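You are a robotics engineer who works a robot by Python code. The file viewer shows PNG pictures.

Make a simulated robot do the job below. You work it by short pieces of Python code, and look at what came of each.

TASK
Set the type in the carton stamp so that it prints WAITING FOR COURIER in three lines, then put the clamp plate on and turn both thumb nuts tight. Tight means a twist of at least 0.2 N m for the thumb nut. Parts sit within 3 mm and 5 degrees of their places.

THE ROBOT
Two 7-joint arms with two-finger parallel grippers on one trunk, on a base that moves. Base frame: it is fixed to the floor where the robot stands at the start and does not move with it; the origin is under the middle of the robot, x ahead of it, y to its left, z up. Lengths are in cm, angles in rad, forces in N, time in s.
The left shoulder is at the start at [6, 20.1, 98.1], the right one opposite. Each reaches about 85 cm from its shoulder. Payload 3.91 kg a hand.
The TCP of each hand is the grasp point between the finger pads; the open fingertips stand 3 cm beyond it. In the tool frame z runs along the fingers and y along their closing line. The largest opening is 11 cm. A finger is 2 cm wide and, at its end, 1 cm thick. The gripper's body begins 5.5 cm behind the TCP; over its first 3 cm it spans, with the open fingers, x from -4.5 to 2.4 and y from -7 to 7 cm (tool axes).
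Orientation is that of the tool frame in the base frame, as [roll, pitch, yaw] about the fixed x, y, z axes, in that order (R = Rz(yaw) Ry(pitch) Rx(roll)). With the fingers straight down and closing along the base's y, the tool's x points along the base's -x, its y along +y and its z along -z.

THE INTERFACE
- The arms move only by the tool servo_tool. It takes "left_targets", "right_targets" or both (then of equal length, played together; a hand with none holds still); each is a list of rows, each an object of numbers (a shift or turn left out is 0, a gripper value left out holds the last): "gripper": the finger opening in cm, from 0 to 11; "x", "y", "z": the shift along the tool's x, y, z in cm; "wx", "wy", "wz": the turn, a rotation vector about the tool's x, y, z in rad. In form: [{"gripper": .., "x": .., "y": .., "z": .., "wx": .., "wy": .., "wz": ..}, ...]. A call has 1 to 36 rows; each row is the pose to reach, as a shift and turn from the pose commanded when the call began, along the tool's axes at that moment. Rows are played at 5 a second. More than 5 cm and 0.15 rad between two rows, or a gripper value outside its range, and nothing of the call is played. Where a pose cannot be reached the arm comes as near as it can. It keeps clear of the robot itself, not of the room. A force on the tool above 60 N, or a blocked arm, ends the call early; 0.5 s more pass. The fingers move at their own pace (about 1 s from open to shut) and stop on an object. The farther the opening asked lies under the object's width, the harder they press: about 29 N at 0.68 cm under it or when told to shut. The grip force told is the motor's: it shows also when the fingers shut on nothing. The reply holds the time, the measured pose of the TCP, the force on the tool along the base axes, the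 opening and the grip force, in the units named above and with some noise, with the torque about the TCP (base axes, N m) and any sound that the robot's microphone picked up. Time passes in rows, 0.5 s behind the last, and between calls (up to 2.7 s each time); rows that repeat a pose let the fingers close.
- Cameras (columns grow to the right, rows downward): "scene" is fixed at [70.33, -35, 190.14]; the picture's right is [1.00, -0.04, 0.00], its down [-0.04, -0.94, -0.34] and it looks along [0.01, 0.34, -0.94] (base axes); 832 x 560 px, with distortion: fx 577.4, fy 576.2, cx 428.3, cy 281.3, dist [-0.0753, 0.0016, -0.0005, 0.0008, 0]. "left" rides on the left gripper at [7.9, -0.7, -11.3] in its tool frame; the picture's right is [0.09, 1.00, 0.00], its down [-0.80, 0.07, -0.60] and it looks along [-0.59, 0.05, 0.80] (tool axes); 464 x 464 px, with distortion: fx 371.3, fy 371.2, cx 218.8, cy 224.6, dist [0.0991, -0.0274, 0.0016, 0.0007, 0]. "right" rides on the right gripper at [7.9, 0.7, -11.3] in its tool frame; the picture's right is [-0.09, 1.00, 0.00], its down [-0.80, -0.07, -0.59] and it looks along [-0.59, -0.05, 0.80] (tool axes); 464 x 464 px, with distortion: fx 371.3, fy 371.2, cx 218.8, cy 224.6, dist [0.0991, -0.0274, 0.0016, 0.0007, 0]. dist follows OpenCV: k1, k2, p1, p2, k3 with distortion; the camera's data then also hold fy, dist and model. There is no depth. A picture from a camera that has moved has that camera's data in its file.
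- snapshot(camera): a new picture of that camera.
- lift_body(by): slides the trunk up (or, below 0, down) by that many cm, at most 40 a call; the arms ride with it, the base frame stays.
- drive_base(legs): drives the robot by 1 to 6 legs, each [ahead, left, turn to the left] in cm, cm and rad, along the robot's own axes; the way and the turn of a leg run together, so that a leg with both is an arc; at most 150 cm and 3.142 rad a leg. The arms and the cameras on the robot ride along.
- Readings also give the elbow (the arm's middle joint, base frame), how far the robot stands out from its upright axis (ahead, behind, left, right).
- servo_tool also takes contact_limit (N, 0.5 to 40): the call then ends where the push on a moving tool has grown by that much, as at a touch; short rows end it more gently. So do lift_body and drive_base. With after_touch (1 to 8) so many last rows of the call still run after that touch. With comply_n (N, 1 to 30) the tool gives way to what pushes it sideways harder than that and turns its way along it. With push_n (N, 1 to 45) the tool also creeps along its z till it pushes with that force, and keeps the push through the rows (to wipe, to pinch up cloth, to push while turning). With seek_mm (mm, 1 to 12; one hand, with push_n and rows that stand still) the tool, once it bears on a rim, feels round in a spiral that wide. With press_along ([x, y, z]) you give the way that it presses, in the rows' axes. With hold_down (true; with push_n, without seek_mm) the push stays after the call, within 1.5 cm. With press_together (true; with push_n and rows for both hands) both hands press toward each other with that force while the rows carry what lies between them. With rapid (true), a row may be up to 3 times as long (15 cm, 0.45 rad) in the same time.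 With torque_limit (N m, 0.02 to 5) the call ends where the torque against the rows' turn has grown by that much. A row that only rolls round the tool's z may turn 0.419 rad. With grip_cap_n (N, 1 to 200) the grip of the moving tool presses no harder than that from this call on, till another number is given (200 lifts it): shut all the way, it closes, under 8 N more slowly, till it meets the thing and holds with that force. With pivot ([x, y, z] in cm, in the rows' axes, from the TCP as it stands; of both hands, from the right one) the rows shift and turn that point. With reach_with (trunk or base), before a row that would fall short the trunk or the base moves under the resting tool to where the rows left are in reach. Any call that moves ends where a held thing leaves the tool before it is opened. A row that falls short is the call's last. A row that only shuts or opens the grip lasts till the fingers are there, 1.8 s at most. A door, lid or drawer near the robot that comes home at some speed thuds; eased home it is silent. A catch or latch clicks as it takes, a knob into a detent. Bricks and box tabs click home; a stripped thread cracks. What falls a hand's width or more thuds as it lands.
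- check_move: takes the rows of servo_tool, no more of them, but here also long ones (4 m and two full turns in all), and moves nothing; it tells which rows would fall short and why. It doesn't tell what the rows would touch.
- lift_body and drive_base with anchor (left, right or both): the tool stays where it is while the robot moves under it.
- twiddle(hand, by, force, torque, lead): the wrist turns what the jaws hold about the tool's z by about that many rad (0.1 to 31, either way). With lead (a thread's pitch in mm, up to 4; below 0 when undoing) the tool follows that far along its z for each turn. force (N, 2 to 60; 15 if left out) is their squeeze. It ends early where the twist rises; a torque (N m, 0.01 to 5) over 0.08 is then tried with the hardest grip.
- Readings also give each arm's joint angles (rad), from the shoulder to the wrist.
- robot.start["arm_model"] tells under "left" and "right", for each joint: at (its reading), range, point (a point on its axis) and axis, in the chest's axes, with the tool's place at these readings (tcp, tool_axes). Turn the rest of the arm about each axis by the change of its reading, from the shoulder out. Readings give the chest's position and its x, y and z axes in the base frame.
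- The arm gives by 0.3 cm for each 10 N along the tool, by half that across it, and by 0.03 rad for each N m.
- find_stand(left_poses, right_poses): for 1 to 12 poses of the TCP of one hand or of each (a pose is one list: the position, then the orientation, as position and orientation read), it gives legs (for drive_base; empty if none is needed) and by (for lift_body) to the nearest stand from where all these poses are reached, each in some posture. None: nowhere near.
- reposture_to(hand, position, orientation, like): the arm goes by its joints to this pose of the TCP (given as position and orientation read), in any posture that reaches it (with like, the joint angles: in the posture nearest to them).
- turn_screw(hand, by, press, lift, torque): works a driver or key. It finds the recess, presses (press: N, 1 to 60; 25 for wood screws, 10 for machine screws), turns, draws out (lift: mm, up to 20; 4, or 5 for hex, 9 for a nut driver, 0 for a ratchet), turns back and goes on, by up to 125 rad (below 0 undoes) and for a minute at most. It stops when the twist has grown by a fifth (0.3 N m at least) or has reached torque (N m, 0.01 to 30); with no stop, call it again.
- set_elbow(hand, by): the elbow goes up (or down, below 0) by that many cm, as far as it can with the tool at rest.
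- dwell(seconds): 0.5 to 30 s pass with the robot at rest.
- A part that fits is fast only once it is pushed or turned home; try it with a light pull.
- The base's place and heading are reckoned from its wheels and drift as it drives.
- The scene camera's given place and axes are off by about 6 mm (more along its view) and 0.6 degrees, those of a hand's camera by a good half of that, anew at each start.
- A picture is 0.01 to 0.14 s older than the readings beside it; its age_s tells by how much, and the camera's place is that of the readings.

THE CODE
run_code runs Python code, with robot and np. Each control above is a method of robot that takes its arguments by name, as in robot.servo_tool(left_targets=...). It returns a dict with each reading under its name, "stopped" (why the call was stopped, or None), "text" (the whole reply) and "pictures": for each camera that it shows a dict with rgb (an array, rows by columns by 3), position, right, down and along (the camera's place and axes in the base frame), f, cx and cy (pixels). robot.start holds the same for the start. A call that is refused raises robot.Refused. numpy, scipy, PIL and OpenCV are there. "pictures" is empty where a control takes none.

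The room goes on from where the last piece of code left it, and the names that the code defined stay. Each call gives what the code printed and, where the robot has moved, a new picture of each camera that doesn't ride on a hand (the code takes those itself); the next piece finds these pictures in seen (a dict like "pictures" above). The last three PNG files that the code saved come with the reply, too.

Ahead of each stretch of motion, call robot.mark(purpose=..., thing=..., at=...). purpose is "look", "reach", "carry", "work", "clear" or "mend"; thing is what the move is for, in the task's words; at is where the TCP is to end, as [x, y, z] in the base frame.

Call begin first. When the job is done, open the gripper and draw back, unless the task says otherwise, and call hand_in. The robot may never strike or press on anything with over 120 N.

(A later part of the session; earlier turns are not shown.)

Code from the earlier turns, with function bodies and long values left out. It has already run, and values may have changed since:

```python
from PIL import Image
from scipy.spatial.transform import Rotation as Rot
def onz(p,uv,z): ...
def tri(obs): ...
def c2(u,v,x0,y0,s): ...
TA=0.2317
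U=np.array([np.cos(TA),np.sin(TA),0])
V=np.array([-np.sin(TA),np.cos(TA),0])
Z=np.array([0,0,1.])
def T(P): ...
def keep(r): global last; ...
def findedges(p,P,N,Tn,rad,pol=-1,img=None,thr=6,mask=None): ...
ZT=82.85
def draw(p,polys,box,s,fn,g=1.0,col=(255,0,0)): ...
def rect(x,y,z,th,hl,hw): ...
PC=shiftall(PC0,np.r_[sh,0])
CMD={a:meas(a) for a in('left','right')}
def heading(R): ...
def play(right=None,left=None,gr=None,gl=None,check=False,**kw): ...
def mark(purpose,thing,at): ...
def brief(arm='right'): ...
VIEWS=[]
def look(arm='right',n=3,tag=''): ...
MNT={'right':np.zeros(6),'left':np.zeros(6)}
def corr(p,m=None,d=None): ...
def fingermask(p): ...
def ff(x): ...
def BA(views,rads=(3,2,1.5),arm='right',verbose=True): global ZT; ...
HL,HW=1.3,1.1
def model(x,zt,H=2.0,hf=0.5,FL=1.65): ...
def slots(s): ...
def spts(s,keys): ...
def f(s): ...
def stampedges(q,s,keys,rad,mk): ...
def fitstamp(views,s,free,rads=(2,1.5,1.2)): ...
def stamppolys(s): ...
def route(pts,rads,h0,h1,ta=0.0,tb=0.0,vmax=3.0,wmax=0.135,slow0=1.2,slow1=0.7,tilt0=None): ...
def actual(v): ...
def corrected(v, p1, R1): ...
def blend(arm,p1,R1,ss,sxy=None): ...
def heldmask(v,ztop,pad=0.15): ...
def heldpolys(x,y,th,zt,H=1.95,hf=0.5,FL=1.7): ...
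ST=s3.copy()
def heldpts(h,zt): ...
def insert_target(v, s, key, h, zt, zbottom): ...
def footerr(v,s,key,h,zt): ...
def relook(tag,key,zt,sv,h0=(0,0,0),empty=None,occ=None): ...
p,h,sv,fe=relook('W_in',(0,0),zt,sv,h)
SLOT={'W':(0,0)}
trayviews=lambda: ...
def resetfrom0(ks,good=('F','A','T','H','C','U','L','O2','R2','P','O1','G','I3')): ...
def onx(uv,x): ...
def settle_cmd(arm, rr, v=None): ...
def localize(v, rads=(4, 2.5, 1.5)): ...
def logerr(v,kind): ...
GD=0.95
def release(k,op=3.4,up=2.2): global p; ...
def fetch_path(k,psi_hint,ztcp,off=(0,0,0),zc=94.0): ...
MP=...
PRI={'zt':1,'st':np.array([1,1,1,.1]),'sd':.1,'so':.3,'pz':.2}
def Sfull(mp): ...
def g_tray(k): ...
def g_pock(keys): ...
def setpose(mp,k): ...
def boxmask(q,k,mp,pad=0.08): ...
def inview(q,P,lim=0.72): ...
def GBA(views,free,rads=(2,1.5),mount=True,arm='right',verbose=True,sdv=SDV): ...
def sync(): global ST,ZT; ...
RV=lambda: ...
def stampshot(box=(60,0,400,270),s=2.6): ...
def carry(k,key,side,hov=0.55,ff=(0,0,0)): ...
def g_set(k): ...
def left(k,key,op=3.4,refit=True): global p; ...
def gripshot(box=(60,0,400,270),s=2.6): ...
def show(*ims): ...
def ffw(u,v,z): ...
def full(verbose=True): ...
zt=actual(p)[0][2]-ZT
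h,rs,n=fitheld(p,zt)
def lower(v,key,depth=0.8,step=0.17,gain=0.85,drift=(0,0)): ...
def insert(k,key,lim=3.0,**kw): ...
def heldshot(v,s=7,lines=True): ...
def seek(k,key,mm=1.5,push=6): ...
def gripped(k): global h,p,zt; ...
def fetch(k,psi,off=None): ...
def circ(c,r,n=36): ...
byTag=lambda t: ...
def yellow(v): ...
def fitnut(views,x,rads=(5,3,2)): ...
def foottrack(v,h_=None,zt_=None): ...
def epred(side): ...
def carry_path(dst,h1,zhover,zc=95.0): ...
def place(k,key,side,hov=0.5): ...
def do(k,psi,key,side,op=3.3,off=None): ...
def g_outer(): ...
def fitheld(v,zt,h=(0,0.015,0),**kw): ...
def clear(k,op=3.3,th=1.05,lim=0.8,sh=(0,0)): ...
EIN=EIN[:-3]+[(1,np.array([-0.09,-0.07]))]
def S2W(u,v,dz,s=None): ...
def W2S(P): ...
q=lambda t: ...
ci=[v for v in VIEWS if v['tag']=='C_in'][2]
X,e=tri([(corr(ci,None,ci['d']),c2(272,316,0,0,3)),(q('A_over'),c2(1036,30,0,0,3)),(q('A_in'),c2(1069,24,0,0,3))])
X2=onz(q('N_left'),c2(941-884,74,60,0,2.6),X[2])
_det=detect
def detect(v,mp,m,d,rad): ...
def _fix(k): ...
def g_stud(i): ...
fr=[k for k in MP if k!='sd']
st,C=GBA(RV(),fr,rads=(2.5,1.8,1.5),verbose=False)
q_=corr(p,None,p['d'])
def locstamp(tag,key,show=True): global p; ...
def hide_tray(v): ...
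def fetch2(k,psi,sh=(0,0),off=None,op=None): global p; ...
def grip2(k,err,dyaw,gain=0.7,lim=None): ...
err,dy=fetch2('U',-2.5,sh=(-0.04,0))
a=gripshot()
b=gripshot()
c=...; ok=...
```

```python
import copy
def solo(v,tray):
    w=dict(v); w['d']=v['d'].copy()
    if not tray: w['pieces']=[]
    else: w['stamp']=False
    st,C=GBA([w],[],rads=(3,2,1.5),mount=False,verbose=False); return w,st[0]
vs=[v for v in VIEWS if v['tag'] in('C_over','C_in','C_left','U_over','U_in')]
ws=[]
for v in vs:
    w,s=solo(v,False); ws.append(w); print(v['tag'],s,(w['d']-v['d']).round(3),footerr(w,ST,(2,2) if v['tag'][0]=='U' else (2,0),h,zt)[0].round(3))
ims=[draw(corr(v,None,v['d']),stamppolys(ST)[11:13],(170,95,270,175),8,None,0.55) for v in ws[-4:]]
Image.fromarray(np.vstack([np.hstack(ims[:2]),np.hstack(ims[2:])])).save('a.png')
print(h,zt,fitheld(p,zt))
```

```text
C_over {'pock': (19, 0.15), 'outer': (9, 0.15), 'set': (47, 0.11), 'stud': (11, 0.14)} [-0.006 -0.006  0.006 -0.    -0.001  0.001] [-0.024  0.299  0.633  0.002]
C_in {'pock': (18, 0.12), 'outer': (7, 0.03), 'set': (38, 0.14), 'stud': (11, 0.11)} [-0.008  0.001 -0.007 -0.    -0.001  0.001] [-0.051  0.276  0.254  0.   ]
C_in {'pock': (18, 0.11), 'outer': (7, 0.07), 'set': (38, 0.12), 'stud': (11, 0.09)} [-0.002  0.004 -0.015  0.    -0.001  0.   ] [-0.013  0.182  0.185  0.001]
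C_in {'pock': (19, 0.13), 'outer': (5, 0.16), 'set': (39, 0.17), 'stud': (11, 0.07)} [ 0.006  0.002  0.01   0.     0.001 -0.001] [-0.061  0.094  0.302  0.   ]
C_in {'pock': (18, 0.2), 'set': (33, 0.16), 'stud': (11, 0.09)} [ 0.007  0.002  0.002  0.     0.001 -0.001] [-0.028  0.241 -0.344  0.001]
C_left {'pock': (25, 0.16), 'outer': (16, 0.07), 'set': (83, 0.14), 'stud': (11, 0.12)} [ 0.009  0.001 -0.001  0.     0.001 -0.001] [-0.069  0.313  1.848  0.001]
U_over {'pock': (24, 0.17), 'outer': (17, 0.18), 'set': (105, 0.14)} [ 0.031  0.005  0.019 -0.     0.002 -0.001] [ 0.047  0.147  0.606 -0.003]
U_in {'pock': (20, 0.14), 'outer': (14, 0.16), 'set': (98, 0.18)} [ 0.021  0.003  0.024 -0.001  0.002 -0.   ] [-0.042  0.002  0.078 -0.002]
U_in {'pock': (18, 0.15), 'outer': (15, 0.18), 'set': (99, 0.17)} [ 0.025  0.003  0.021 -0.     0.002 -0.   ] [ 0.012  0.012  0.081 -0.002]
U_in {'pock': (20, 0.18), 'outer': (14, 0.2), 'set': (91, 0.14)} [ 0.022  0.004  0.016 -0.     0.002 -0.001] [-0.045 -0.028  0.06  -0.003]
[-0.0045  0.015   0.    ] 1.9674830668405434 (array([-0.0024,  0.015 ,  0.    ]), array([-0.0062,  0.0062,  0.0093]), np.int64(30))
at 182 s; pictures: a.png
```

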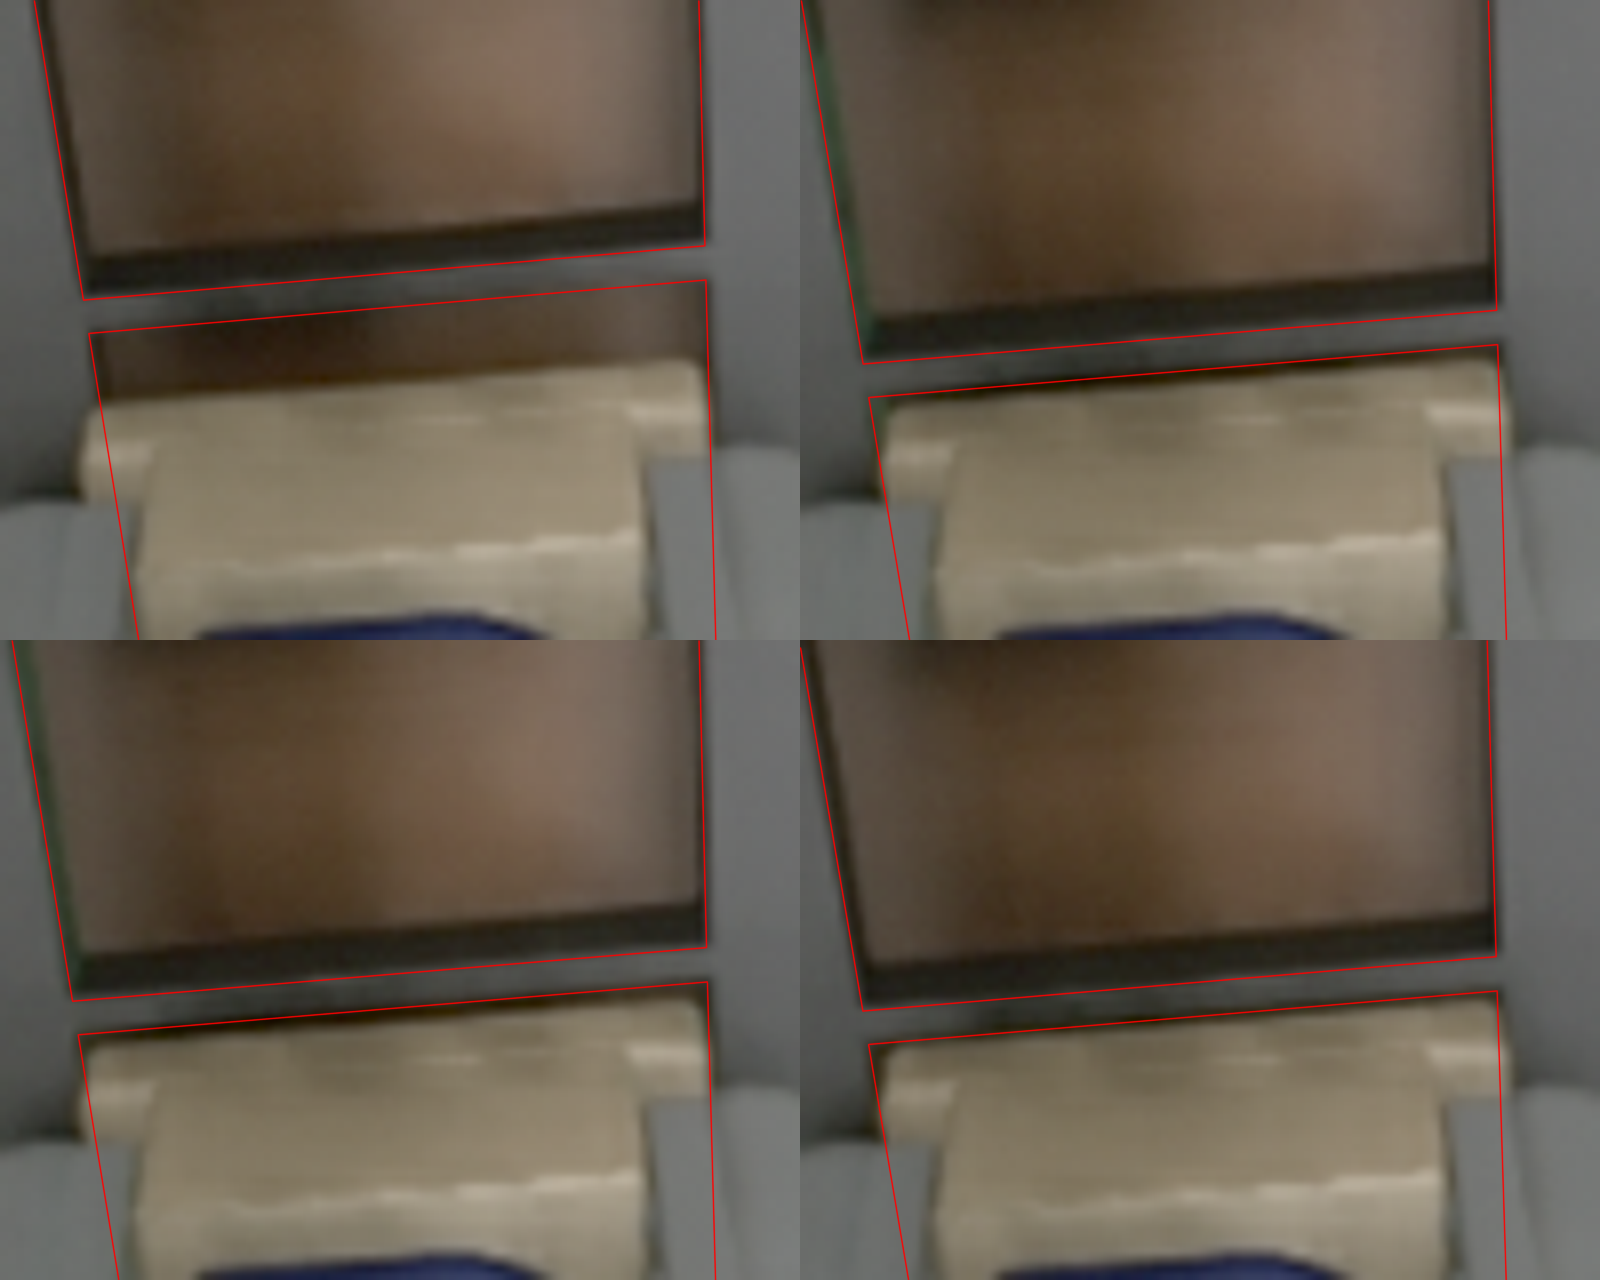

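```python
zt+=0.06; h,rs,n=fitheld(p,zt); p['d']=ws[-1]['d']; print(h,footerr(p,ST,(2,2),h,zt)[0])
fe=insert('U',(2,2),lim=6.0,gain=0.9)
a=draw(corr(p,None,p['d']),stamppolys(ST)[11:13],(170,95,270,215),6,None,0.55); show(a)
```

```text
[-0.0354  0.015   0.    ] [-0.0451  0.0027  0.0001 -0.0033]
   None [-1.6, -0.3, 3.5] [-0.01, 0.02, -0.01] shift [ 0.041 -0.002]
  U_in d [ 0.052 -0.002  0.036 -0.    -0.001 -0.001] {'top': (52, 0.09), 'pock': (8, 0.42), 'outer': (13, 0.26), 'set': (90, 0.16)} foot [ 0.025 -0.028 -0.605 -0.003] tilt [-0.0021 -0.0029]
  track in [-0.111 -0.077  0.228 -0.003 -0.002 -0.003]
at 184 s; pictures: scene, a.png
```

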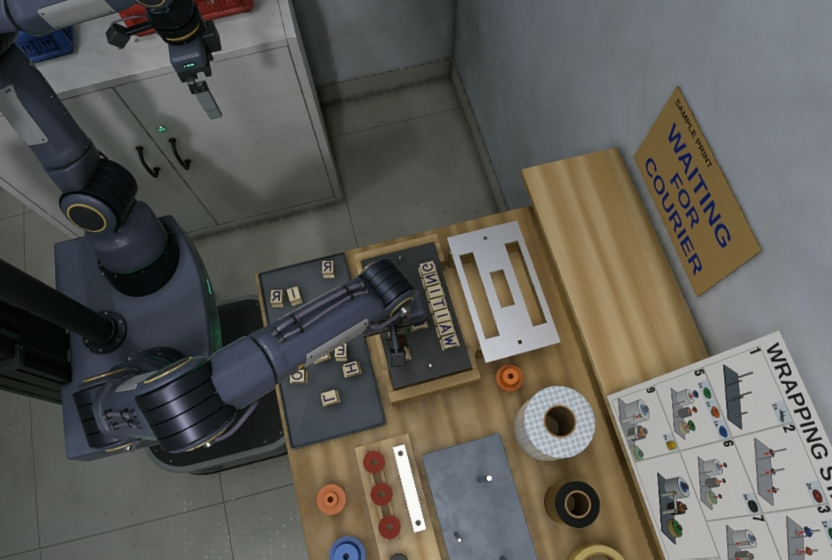

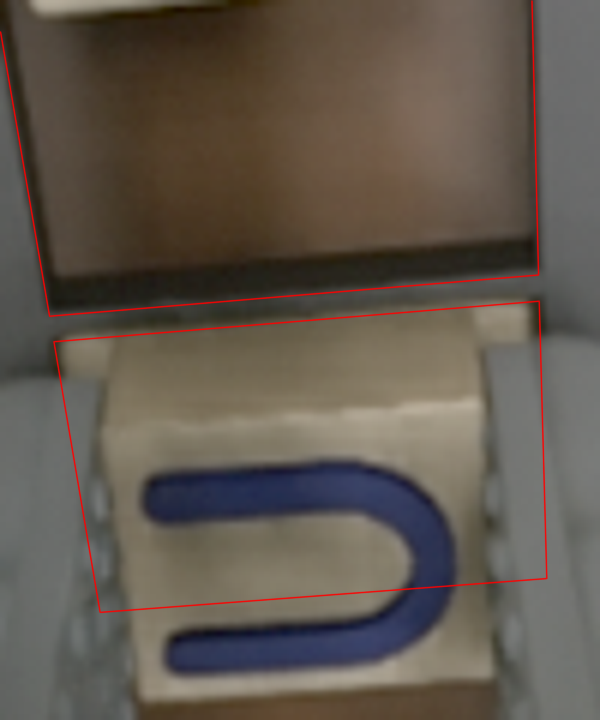

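```python
EIN=[e for e in EIN if e[0]<0]+[(1,np.array([-0.10,-0.06]))]*3
def locstamp(tag,key,show=True):
    global p
    p=look(tag=tag); p['pieces']=[]; p['occ']=heldmask(p,zt); p['stamp']=True; p['set']=list(SLOT)
    st,C=GBA([p],[],rads=(5,3,1.5),mount=False,verbose=False)
    fe=footerr(p,ST,key,h,zt); print(' ',tag,'d',p['d'].round(3),st[0],'foot',fe[0].round(3),'tilt',fe[1].round(4)); return fe[0]
for v in VIEWS:
    if v['tag'] in('U_over','U_in','C_left') or (v['tag']=='C_in'): v['pieces']=[]
_gr=gripped
def gripped(k):
    global zt,h
    ok=_gr(k); zt+=0.035; h,rs,n=fitheld(p,zt); return ok
def retry(k,key,side,fe):
    global zt,h
    for i in range(2):
        if fe[2]<-0.45 or max(abs(fe[0]),abs(fe[1]))>0.2: break
        if i==0 and -0.12<fe[2]<0.09 and np.linalg.norm(last['right_force'])>1.3:
            pg_=byTag(k+'_grip'); zt+=0.7*fe[2]; h,rs,n=fitheld(pg_,zt); print('  zt now',round(zt,3))
        fe=insert(k,key,lim=6.0,gain=0.9); EIN.append((side,foottrack(p)))
    return fe
def place(k,key,side,hov=0.5,gain=0.4):
    e0=epred(side); fe=carry(k,key,side,hov=hov,ff=(e0[0],e0[1],0.0))
    if max(abs(fe[0]),abs(fe[1]))>0.3 or abs(fe[3])>0.03: print('LARGE ERROR'); return False
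    fe=insert(k,key,lim=5.0,gain=gain); EIN.append((side,foottrack(p)))
    fe=retry(k,key,side,fe)
    print('  foottrack',EIN[-1][1].round(3),'pred',e0.round(3)); return fe[2]<-0.45
a=left('U',(2,2),op=3.3)
print(clear('O1'))
ok=fetch('O1',77,off=ffw(-0.1,-0.03,0.0)); a=gripshot(); b=a*0
if ok:
    ok=place('O1',(2,1),+1,hov=1.75,gain=0.3); b=stampshot()
    if ok: b=left('O1',(2,1),op=3.3)
print(ok); show(a,b)
```

```text
left U {'pock': (25, 0.15), 'outer': (21, 0.2), 'set': (138, 0.12)} in pocket [ 0.012 -0.007 -0.003]
[]
right t 189.1 T [-24.01  -5.11  84.63] psi 77.7 err [-0.05 -0.42  0.02] [ 0.     -0.0016  0.0049] F [-0.2, 0.1, -0.1] grip 2.5 28.3 q [-0.038, 0.311, 0.113, 2.251, -0.595, 0.726, -0.73] stopped None
  track grip [-0.116 -0.161  0.036 -0.002 -0.     0.006]
  grip O1 {'top': (44, 0.12)} d [ 0.06  -0.001  0.079  0.    -0.     0.   ] zs [2.086 2.068 2.03 ] sz 0.035 zt 2.075 held [-0.14   0.015  0.   ] [-0.006  0.006  0.01 ]
right t 192.4 T [-4.1  -5.02 93.37] psi 90.2 err [-0.07 -0.31  0.01] [-0.0016 -0.002  -0.0035] F [-0.3, 0.3, 0.2] grip 2.5 29.0 q [-0.028, 0.613, 0.18, 1.405, -0.48, 1.236, -1.211] stopped None
  O1_over d [-0.004 -0.096  0.022  0.     0.    -0.   ] {'pock': (10, 0.12), 'outer': (21, 0.16), 'set': (102, 0.13), 'stud': (11, 0.07)} foot [-0.02  -0.019  1.799 -0.002] tilt [-0.0044 -0.0027]
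  track over [-0.121 -0.077  0.05  -0.005 -0.002 -0.002]
   stopped in row 9 (righ [0.8, -0.4, 0.8] [0.04, 0.01, 0.03] shift [0.006 0.006]
  O1_in d [ 0.017  0.063  0.009  0.    -0.    -0.001] {'pock': (10, 0.08), 'outer': (13, 0.18), 'set': (84, 0.14), 'stud': (11, 0.09)} foot [ 0.029  0.041  0.018 -0.001] tilt [-0.0043 -0.0025]
  track in [-0.078 -0.023 -0.004 -0.005 -0.001 -0.001]
   None [0.0, -1.0, 3.6] [-0.03, 0.05, -0.01] shift [-0.026 -0.037]
  O1_in d [ 0.032  0.049  0.096  0.001 -0.    -0.001] {'outer': (6, 0.14), 'set': (74, 0.11), 'stud': (11, 0.07)} foot [ 0.002  0.012 -0.603 -0.002] tilt [-0.005  -0.0038]
  track in [-0.083 -0.011  0.194 -0.006 -0.003 -0.002]
  foottrack [-0.073 -0.034] pred [-0.094 -0.078]
  left O1 {'pock': (10, 0.09), 'outer': (20, 0.16), 'set': (142, 0.12), 'stud': (11, 0.08)} in pocket [ 0.008  0.012 -0.004]
True
at 198 s; pictures: scene, a.png
```

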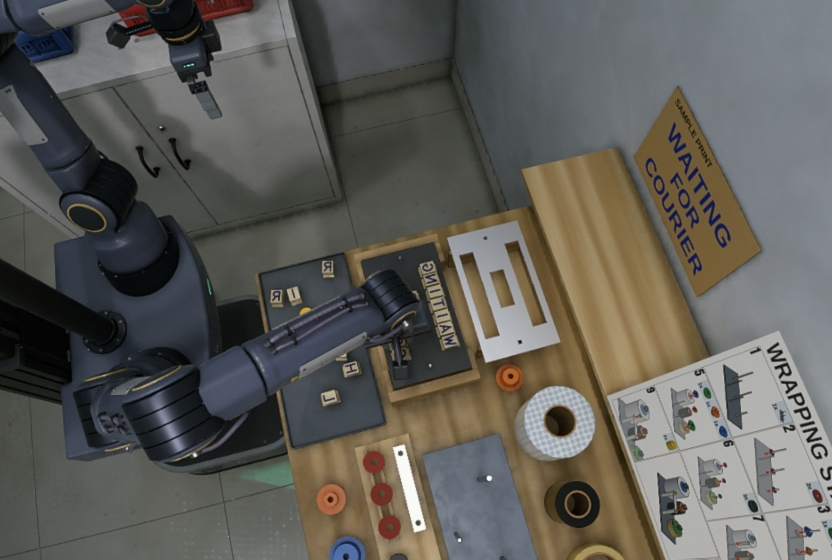

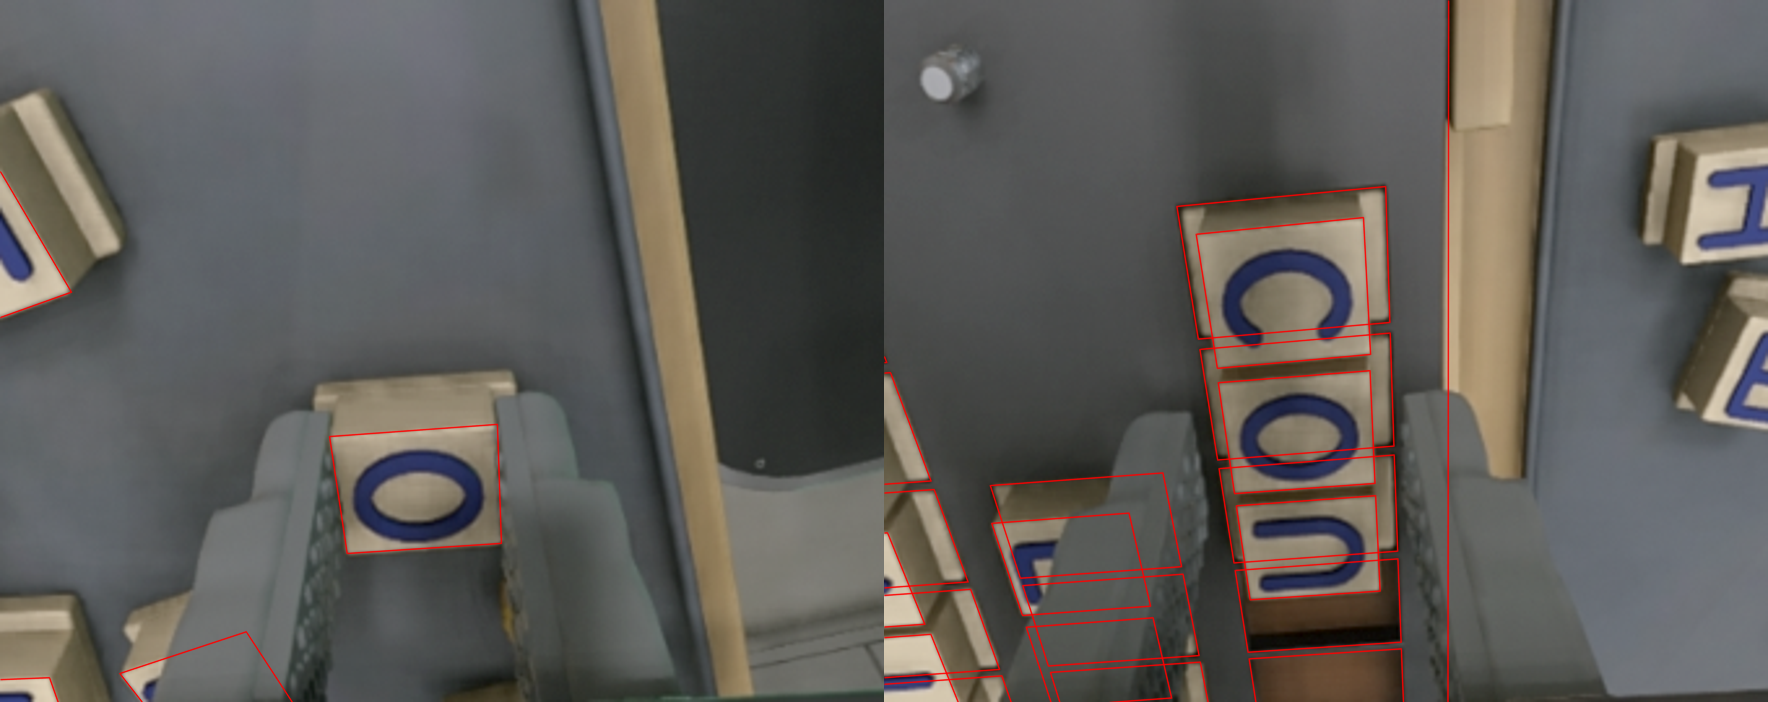

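```python
full(False)
print(clear('R1'),clear('I1'),clear('R3'))
do('R1',-13,(2,3),-1,off=ffw(-0.1,-0.08,0.02))
```

```text
[] [(-1, 'n2', 0.51)] []
right t 201.9 T [-13.99  15.53  84.35] psi -12.9 err [-0.21 -0.14 -0.22] [-0.0056 -0.     -0.0043] F [-0.8, 0.4, 0.7] grip 2.5 29.1 q [-0.656, 0.812, -0.148, 1.667, -0.255, 0.873, 0.955] stopped None
  track grip [-0.148 -0.098 -0.24  -0.004  0.004 -0.003]
  grip R1 {'top': (11, 0.07)} d [-0.078  0.028 -0.028  0.     0.    -0.   ] zs [1.79 1.81 2.01] sz 0.061 zt 1.853 held [-0.073  0.015  0.   ] [-0.01   0.01  -0.007]
right t 205.4 T [-4.33  0.33 91.89] psi -89.5 err [-0.23 -0.22  0.01] [-0.0067 -0.0022  0.0014] F [0.5, 0.8, 0.0] grip 2.5 28.6 q [-0.546, 0.721, -0.496, 1.415, -0.037, 1.121, 1.733] stopped None
  R1_over d [ 0.026  0.058  0.038  0.001  0.    -0.001] {'pock': (12, 0.18), 'outer': (13, 0.09), 'set': (124, 0.14)} foot [-0.156  0.035  0.424  0.002] tilt [-0.0045 -0.0031]
  track over [-0.241 -0.042 -0.077 -0.005 -0.002  0.002]
   None [-0.7, -0.8, 3.1] [0.05, 0.08, 0.02] shift [ 0.062 -0.014]
  R1_in d [-0.017  0.128  0.031  0.001 -0.    -0.001] {'pock': (14, 0.17), 'outer': (13, 0.09), 'set': (98, 0.14)} foot [ 0.015 -0.051 -0.61   0.003] tilt [-0.005  -0.0024]
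  track in [-0.129 -0.113  0.113 -0.005 -0.001  0.003]
  foottrack [-0.124 -0.135] pred [-0.077 -0.097]
  left R1 {'pock': (17, 0.22), 'outer': (16, 0.07), 'set': (209, 0.11)} in pocket [ 0.019 -0.017  0.002]
DONE R1
at 210 s; pictures: scene, a.png
```

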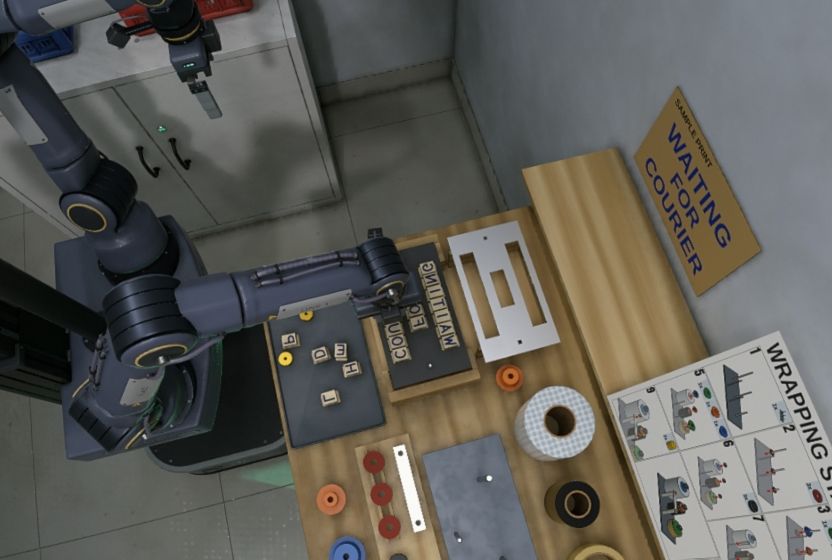

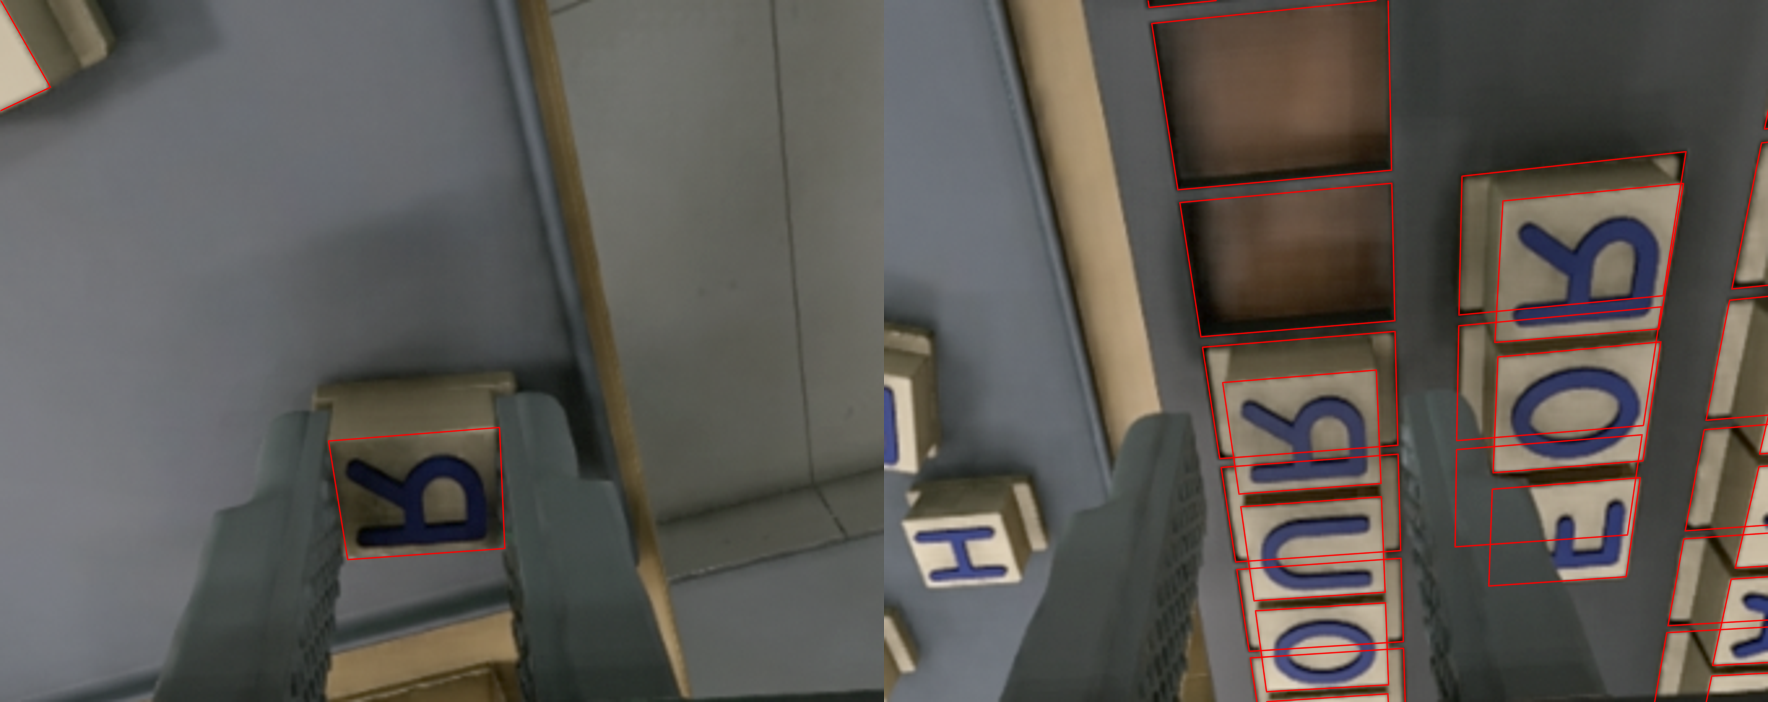

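```python
do('I1',4,(2,4),-1,off=ffw(-0.12,-0.13,-0.12))
```

```text
right t 213.7 T [-21.77  11.58  84.54] psi 4.1 err [-0.22 -0.25 -0.17] [-0.0062  0.0012 -0.0026] F [-0.5, 0.0, -0.2] grip 2.47 28.5 q [-0.677, 0.625, -0.122, 1.997, -0.33, 0.749, 0.77] stopped None
  track grip [-0.187 -0.142 -0.099 -0.003  0.006 -0.   ]
  grip I1 {'top': (29, 0.09)} d [ 0.042 -0.013 -0.046  0.     0.    -0.   ] zs [2.071 2.    2.15 ] sz 0.032 zt 2.071 held [-0.106  0.015  0.   ] [ 0.003 -0.003 -0.003]
right t 217.7 T [-4.13  2.89 92.07] psi -89.3 err [-0.04 -0.15 -0.03] [-0.0037 -0.0015  0.0054] F [0.5, 0.3, -1.1] grip 2.47 29.2 q [-0.576, 0.747, -0.482, 1.384, -0.03, 1.14, 1.772] stopped None
  I1_over d [-0.055  0.082 -0.133  0.001  0.     0.   ] {'pock': (18, 0.15), 'outer': (14, 0.12), 'set': (113, 0.13)} foot [ 0.072 -0.057  0.513  0.006] tilt [-0.0008 -0.001 ]
  track over [-0.029 -0.165  0.013 -0.001 -0.001  0.006]
   stopped in row 6 (righ [0.0, -1.2, 0.1] [-0.09, -0.03, 0.01] shift [-0.029  0.023]
  I1_in d [-0.095  0.056  0.047  0.001  0.001 -0.001] {'pock': (14, 0.19), 'outer': (11, 0.09), 'set': (97, 0.16)} foot [-0.079  0.036 -0.001 -0.002] tilt [-0.0027 -0.0015]
  track in [-0.151 -0.087 -0.    -0.003 -0.001  0.001]
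   stopped in row 4 (righ [0.3, -0.1, -0.2] [-0.01, -0.01, -0.02] shift [ 0.071 -0.032]
  I1_in d [-0.101  0.068  0.056  0.001  0.001 -0.001] {'pock': (13, 0.11), 'outer': (11, 0.08), 'set': (99, 0.14)} foot [-0.11   0.053  0.024 -0.002] tilt [-0.0009 -0.0017]
  track in [-0.255 -0.045  0.004 -0.001 -0.001  0.001]
   stopped in row 6 (righ [-2.3, -0.6, -1.3] [-0.01, 0.09, 0.06] shift [ 0.099 -0.048]
  I1_in d [-0.003  0.056  0.016  0.001  0.    -0.001] {'pock': (14, 0.17), 'outer': (11, 0.13), 'set': (89, 0.11)} foot [ 0.034 -0.023 -0.363 -0.001] tilt [-0.0022  0.0047]
  track in [-0.183 -0.074 -0.013 -0.001  0.005  0.002]
  foottrack [-0.204 -0.078] pred [-0.097 -0.113]
NOT DONE I1
at 222 s; pictures: scene, a.png
```

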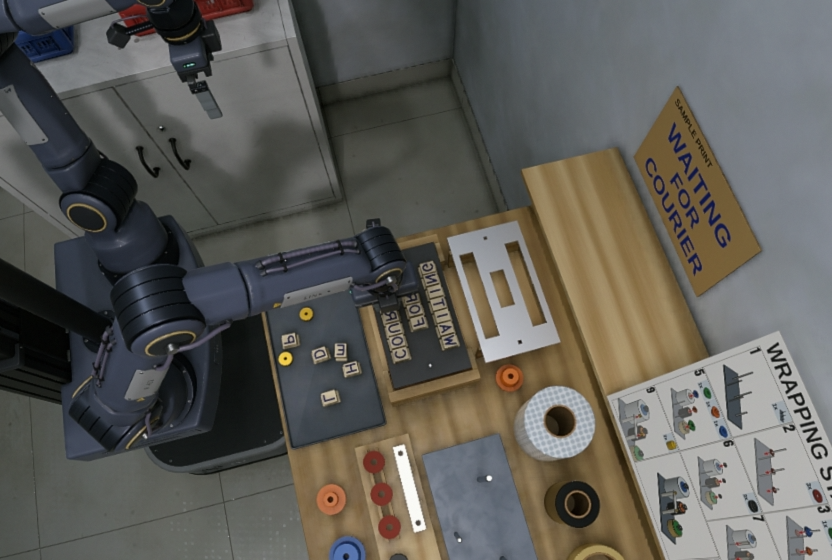

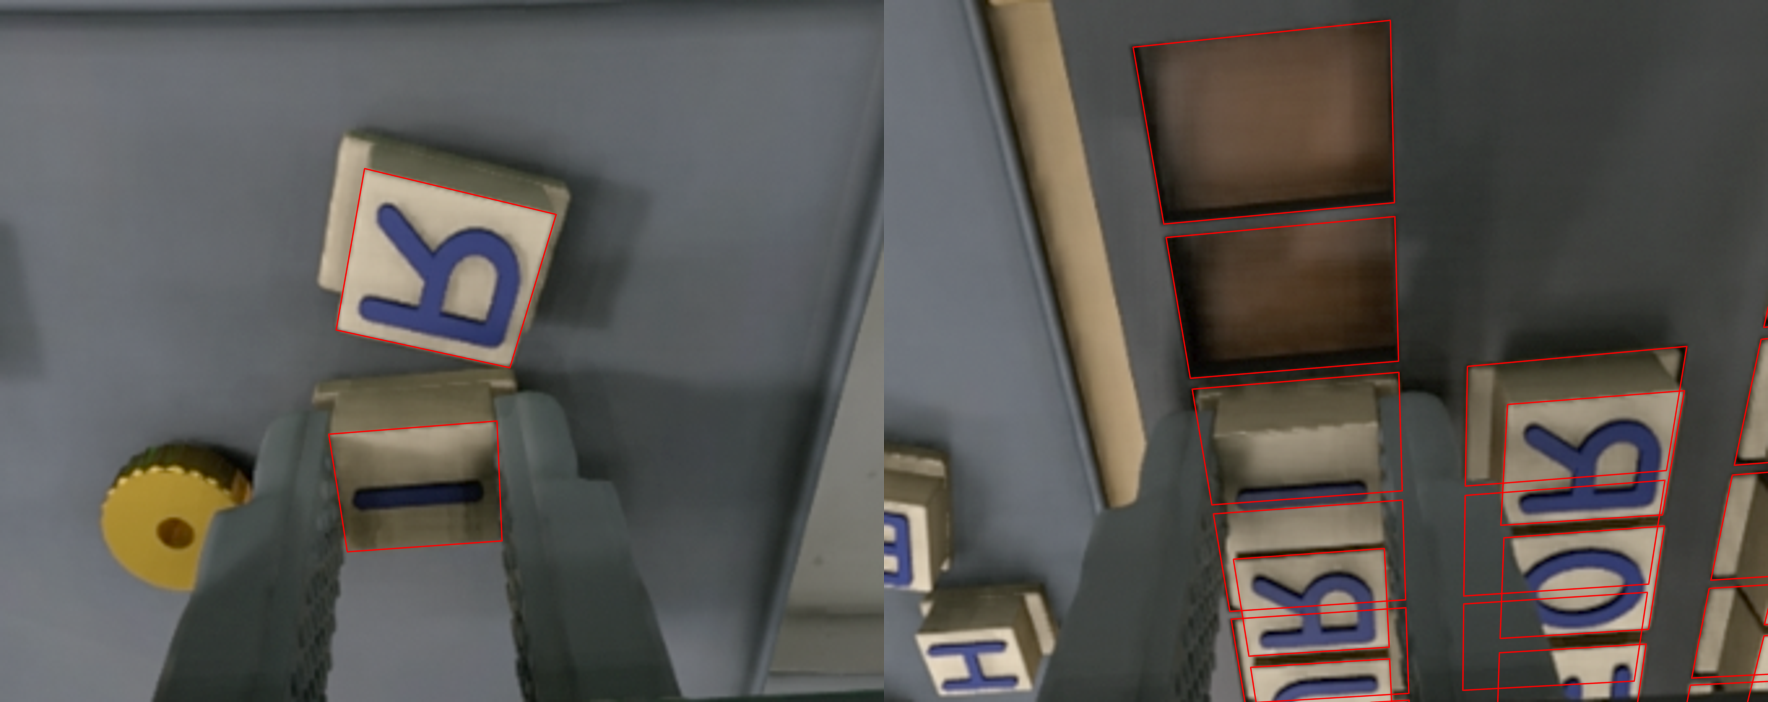

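```python
fe=insert('I1',(2,4),lim=6.0,gain=0.5,drift=(0.04,0.0),step=0.15)
ok=fe[2]<-0.48
EIN=EIN[:-2]+[(-1,np.array([-0.16,-0.1]))]
a=stampshot()
if ok: a=left('I1',(2,4),op=3.3)
show(a)
print(T(np.r_[PC['E'][:2],0]),T(np.r_[PC['H'][:2],0]),np.degrees(PC['E'][2]-TA),np.degrees(PC['H'][2]-TA))
for op in(3.3,3.1,3.0):
    for sh in[(0,0),(0.15,0),(0.15,0.3),(0.15,-0.3),(0.2,0.5),(0.2,-0.5)]: print(op,sh,clear('E',op=op,sh=sh))
```

```text
stopped in row 4 (righ [-2.2, -0.1, 0.0] [-0.06, 0.05, 0.01] shift [-0.057  0.011]
  I1_in d [-0.076  0.087  0.041  0.001  0.    -0.   ] {'pock': (14, 0.18), 'outer': (11, 0.08), 'set': (86, 0.11)} foot [ 0.033 -0.04  -0.587 -0.002] tilt [-0.0033  0.0028]
  track in [-0.134 -0.096  0.012 -0.003  0.003  0.002]
  left I1 {'pock': (15, 0.19), 'outer': (20, 0.11), 'set': (196, 0.12)} in pocket [ 0.007 -0.011  0.001]
[[-14.9333  -1.9812   0.    ]] [[-13.7454  -5.9619   0.    ]] 75.48312673204104 0.6049085252792583
3.3 (0, 0) [(-1, 'H', 0.03)]
3.3 (0.15, 0) [(-1, 'H', 0.17)]
3.3 (0.15, 0.3) [(-1, 'H', 0.25)]
3.3 (0.15, -0.3) [(-1, 'H', 0.09)]
3.3 (0.2, 0.5) [(-1, 'H', 0.35)]
3.3 (0.2, -0.5) [(-1, 'H', 0.09)]
3.1 (0, 0) [(-1, 'H', 0.12)]
3.1 (0.15, 0) [(-1, 'H', 0.27)]
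3.1 (0.15, 0.3) [(-1, 'H', 0.35)]
3.1 (0.15, -0.3) [(-1, 'H', 0.19)]
3.1 (0.2, 0.5) [(-1, 'H', 0.45)]
3.1 (0.2, -0.5) [(-1, 'H', 0.18)]
3.0 (0, 0) [(-1, 'H', 0.17)]
3.0 (0.15, 0) [(-1, 'H', 0.32)]
3.0 (0.15, 0.3) [(-1, 'H', 0.39)]
3.0 (0.15, -0.3) [(-1, 'H', 0.24)]
3.0 (0.2, 0.5) [(-1, 'H', 0.49)]
3.0 (0.2, -0.5) [(-1, 'H', 0.23)]
at 225 s; pictures: scene, a.png
```

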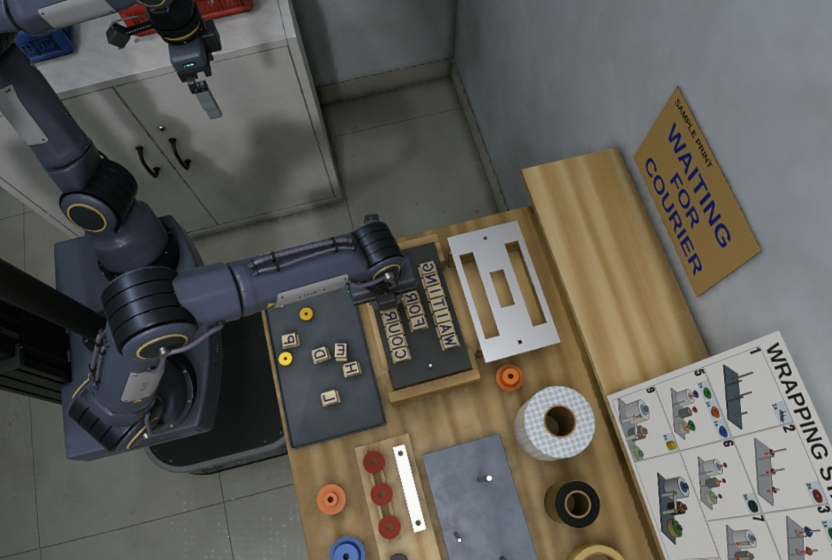

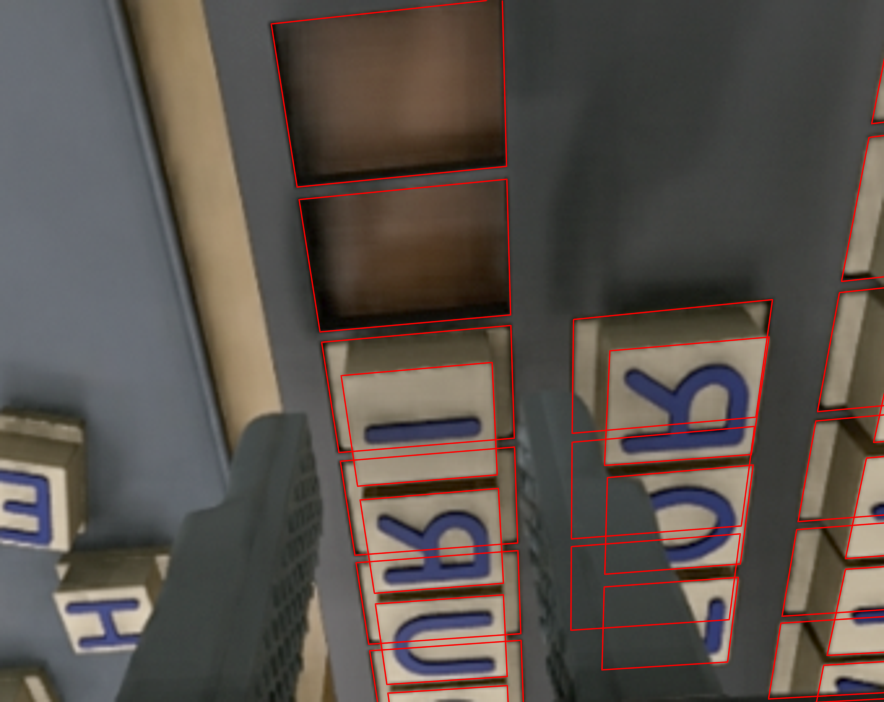

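```python
err,dy=fetch2('E',-14.5,sh=(0.12,0.3),off=ffw(-0.1,-0.12,0)+0.12*np.array([np.cos(PC['E'][2]),np.sin(PC['E'][2]),0])+0.3*np.array([-np.sin(PC['E'][2]),np.cos(PC['E'][2]),0]))
tp,tR=actual(p); q_=corr(p,None,p['d'])
feet=[np.array([tp+tR@[sx,s*y,3.0] for sx,y in((1,1.65),(1,2.7),(-1,2.7),(-1,1.65))])*[1,1,0]+[0,0,ZT] for s in(1,-1)]
show(draw(q_,feet+[rect(x[0],x[1],ZT,x[2],HL,HW) for k,x in PC.items() if k in 'EHD'],(90,60,350,260),5,None,0.7))
```

```text
right t 228.5 T [-15.17  -1.73  86.31] psi -14.6 err [-0.06 -0.08  0.02] [-0.0036  0.0001 -0.0009] F [1.7, 0.8, 0.0] grip 3.29 0.0 q [-0.417, 0.503, -0.272, 1.92, -0.3, 0.819, 0.644] stopped None
  track hover [-0.013 -0.121  0.01  -0.002  0.001  0.001]
  tip error 0.085 -0.007 1.71 yaw 0.0009 {'top': (58, 0.12)}
at 228 s; pictures: scene, a.png
```

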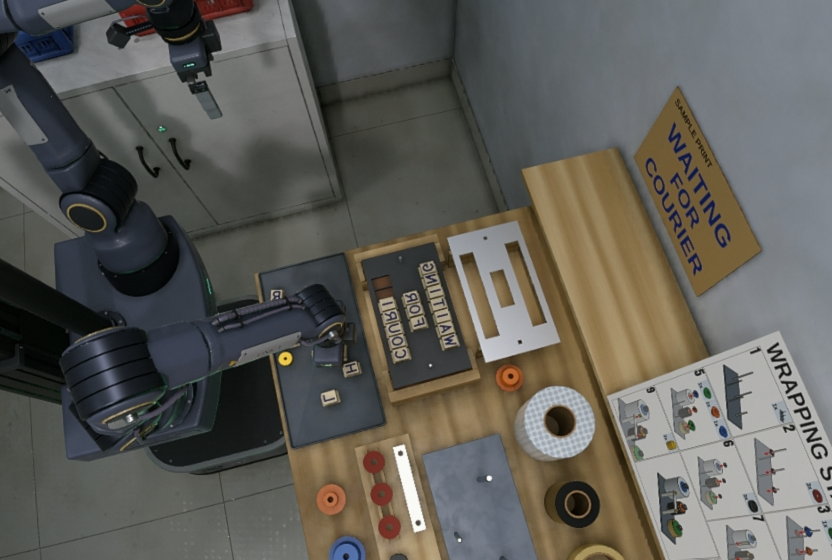

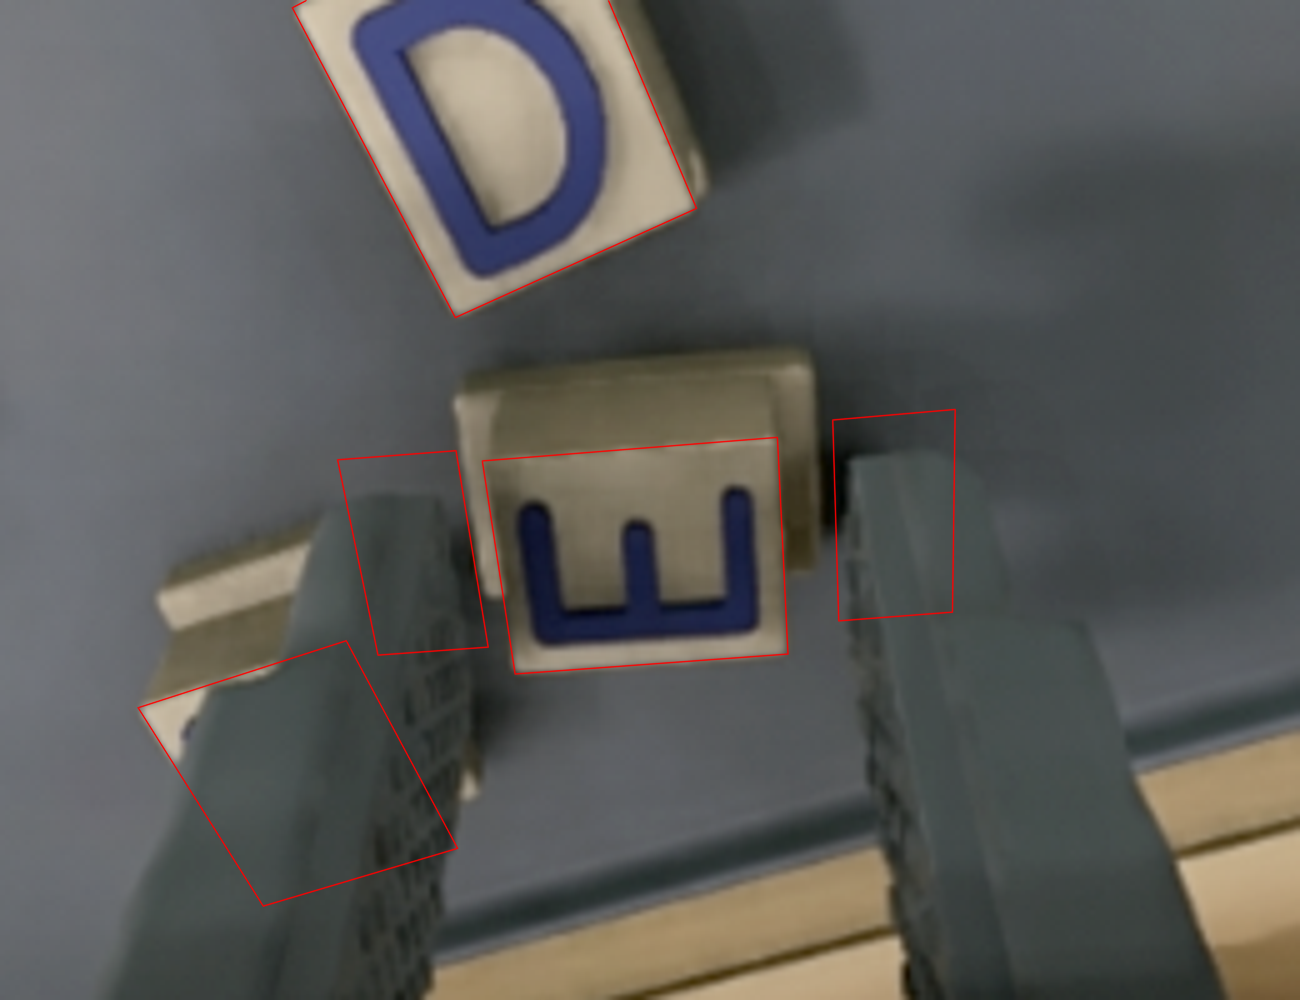

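```python
def retry(k,key,side,fe):
    global zt,h
    for i in range(2):
        if fe[2]<-0.45 or max(abs(fe[0]),abs(fe[1]))>0.2: break
        F=np.array(last['right_force'])
        if fe[2]<-0.15:   # already in the pocket, rubbing a wall
            fe=insert(k,key,lim=6.0,gain=0.3,drift=(-0.02*(F@U),-0.02*(F@V))); continue
        fe=insert(k,key,lim=6.0,gain=0.9,hop=max(0,0.14-fe[2])); EIN.append((side,foottrack(p)))
    return fe
_lower=lower
def lower(v,key,hop=0,**kw):
    rr=_lower(v,key,**kw)
    if hop>0.02: rr=[(rr[0][0]+hop*Z,rr[0][1])]+rr
    return rr
p0,R0_=CMD['right']; p1=p0-np.array([0.6,0.6,1])*err+0.02*V
rr=blend('right',p1,R0_,[.15,.35,.6,.85,1],[.8,1,1,1,1]); mark('reach','type E',p1)
r=play(rr,contact_limit=4.0); brief(); ok=False
if r['stopped'] is None:
    r=play([CMD['right']],gr=[1.5]); brief(); gripped('E'); ok=2.35<last['right_grip_width']<2.62 and abs(h[0]+0.3)<0.2
a=gripshot(); b=a*0
if ok:
    ok=place('E',(2,5),-1); b=stampshot()
    if ok: b=left('E',(2,5),op=3.3)
print(ok); show(a,b)
```

```text
right t 230.0 T [-15.39  -1.81  84.61] psi -14.6 err [-0.2  -0.22  0.03] [-0.0036  0.0001 -0.0009] F [-0.4, 0.1, -0.4] grip 3.29 0.3 q [-0.405, 0.538, -0.276, 1.937, -0.304, 0.764, 0.648] stopped None
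right t 230.7 T [-15.25  -1.78  84.7 ] psi -14.6 err [-0.07 -0.15  0.12] [-0.0056  0.0001 -0.0009] F [-0.1, 0.6, 2.1] grip 2.49 29.0 q [-0.405, 0.539, -0.276, 1.934, -0.304, 0.766, 0.648] stopped None
  track grip [-0.01  -0.139  0.067 -0.006 -0.     0.001]
  grip E {'top': (37, 0.08)} d [-0.041 -0.021 -0.062  0.     0.    -0.   ] zs [2.107 2.16  2.02 ] sz 0.034 zt 2.104 held [-0.239  0.015  0.   ] [-0.01   0.01  -0.005]
right t 234.0 T [-4.34  5.73 91.92] psi -89.5 err [-0.31  0.03 -0.21] [-0.0025 -0.0023  0.0024] F [0.3, -0.5, 0.0] grip 2.49 29.1 q [-0.616, 0.78, -0.468, 1.361, -0.019, 1.147, 1.829] stopped None
  E_over d [-0.002  0.084 -0.038  0.001 -0.    -0.   ] {'outer': (10, 0.12), 'set': (83, 0.09), 'stud': (11, 0.25)} foot [-0.065  0.309  0.389  0.003] tilt [ 0.0001 -0.0018]
  track over [-0.203  0.205 -0.111 -0.    -0.002  0.003]
LARGE ERROR
False
at 234 s; pictures: scene, a.png
```

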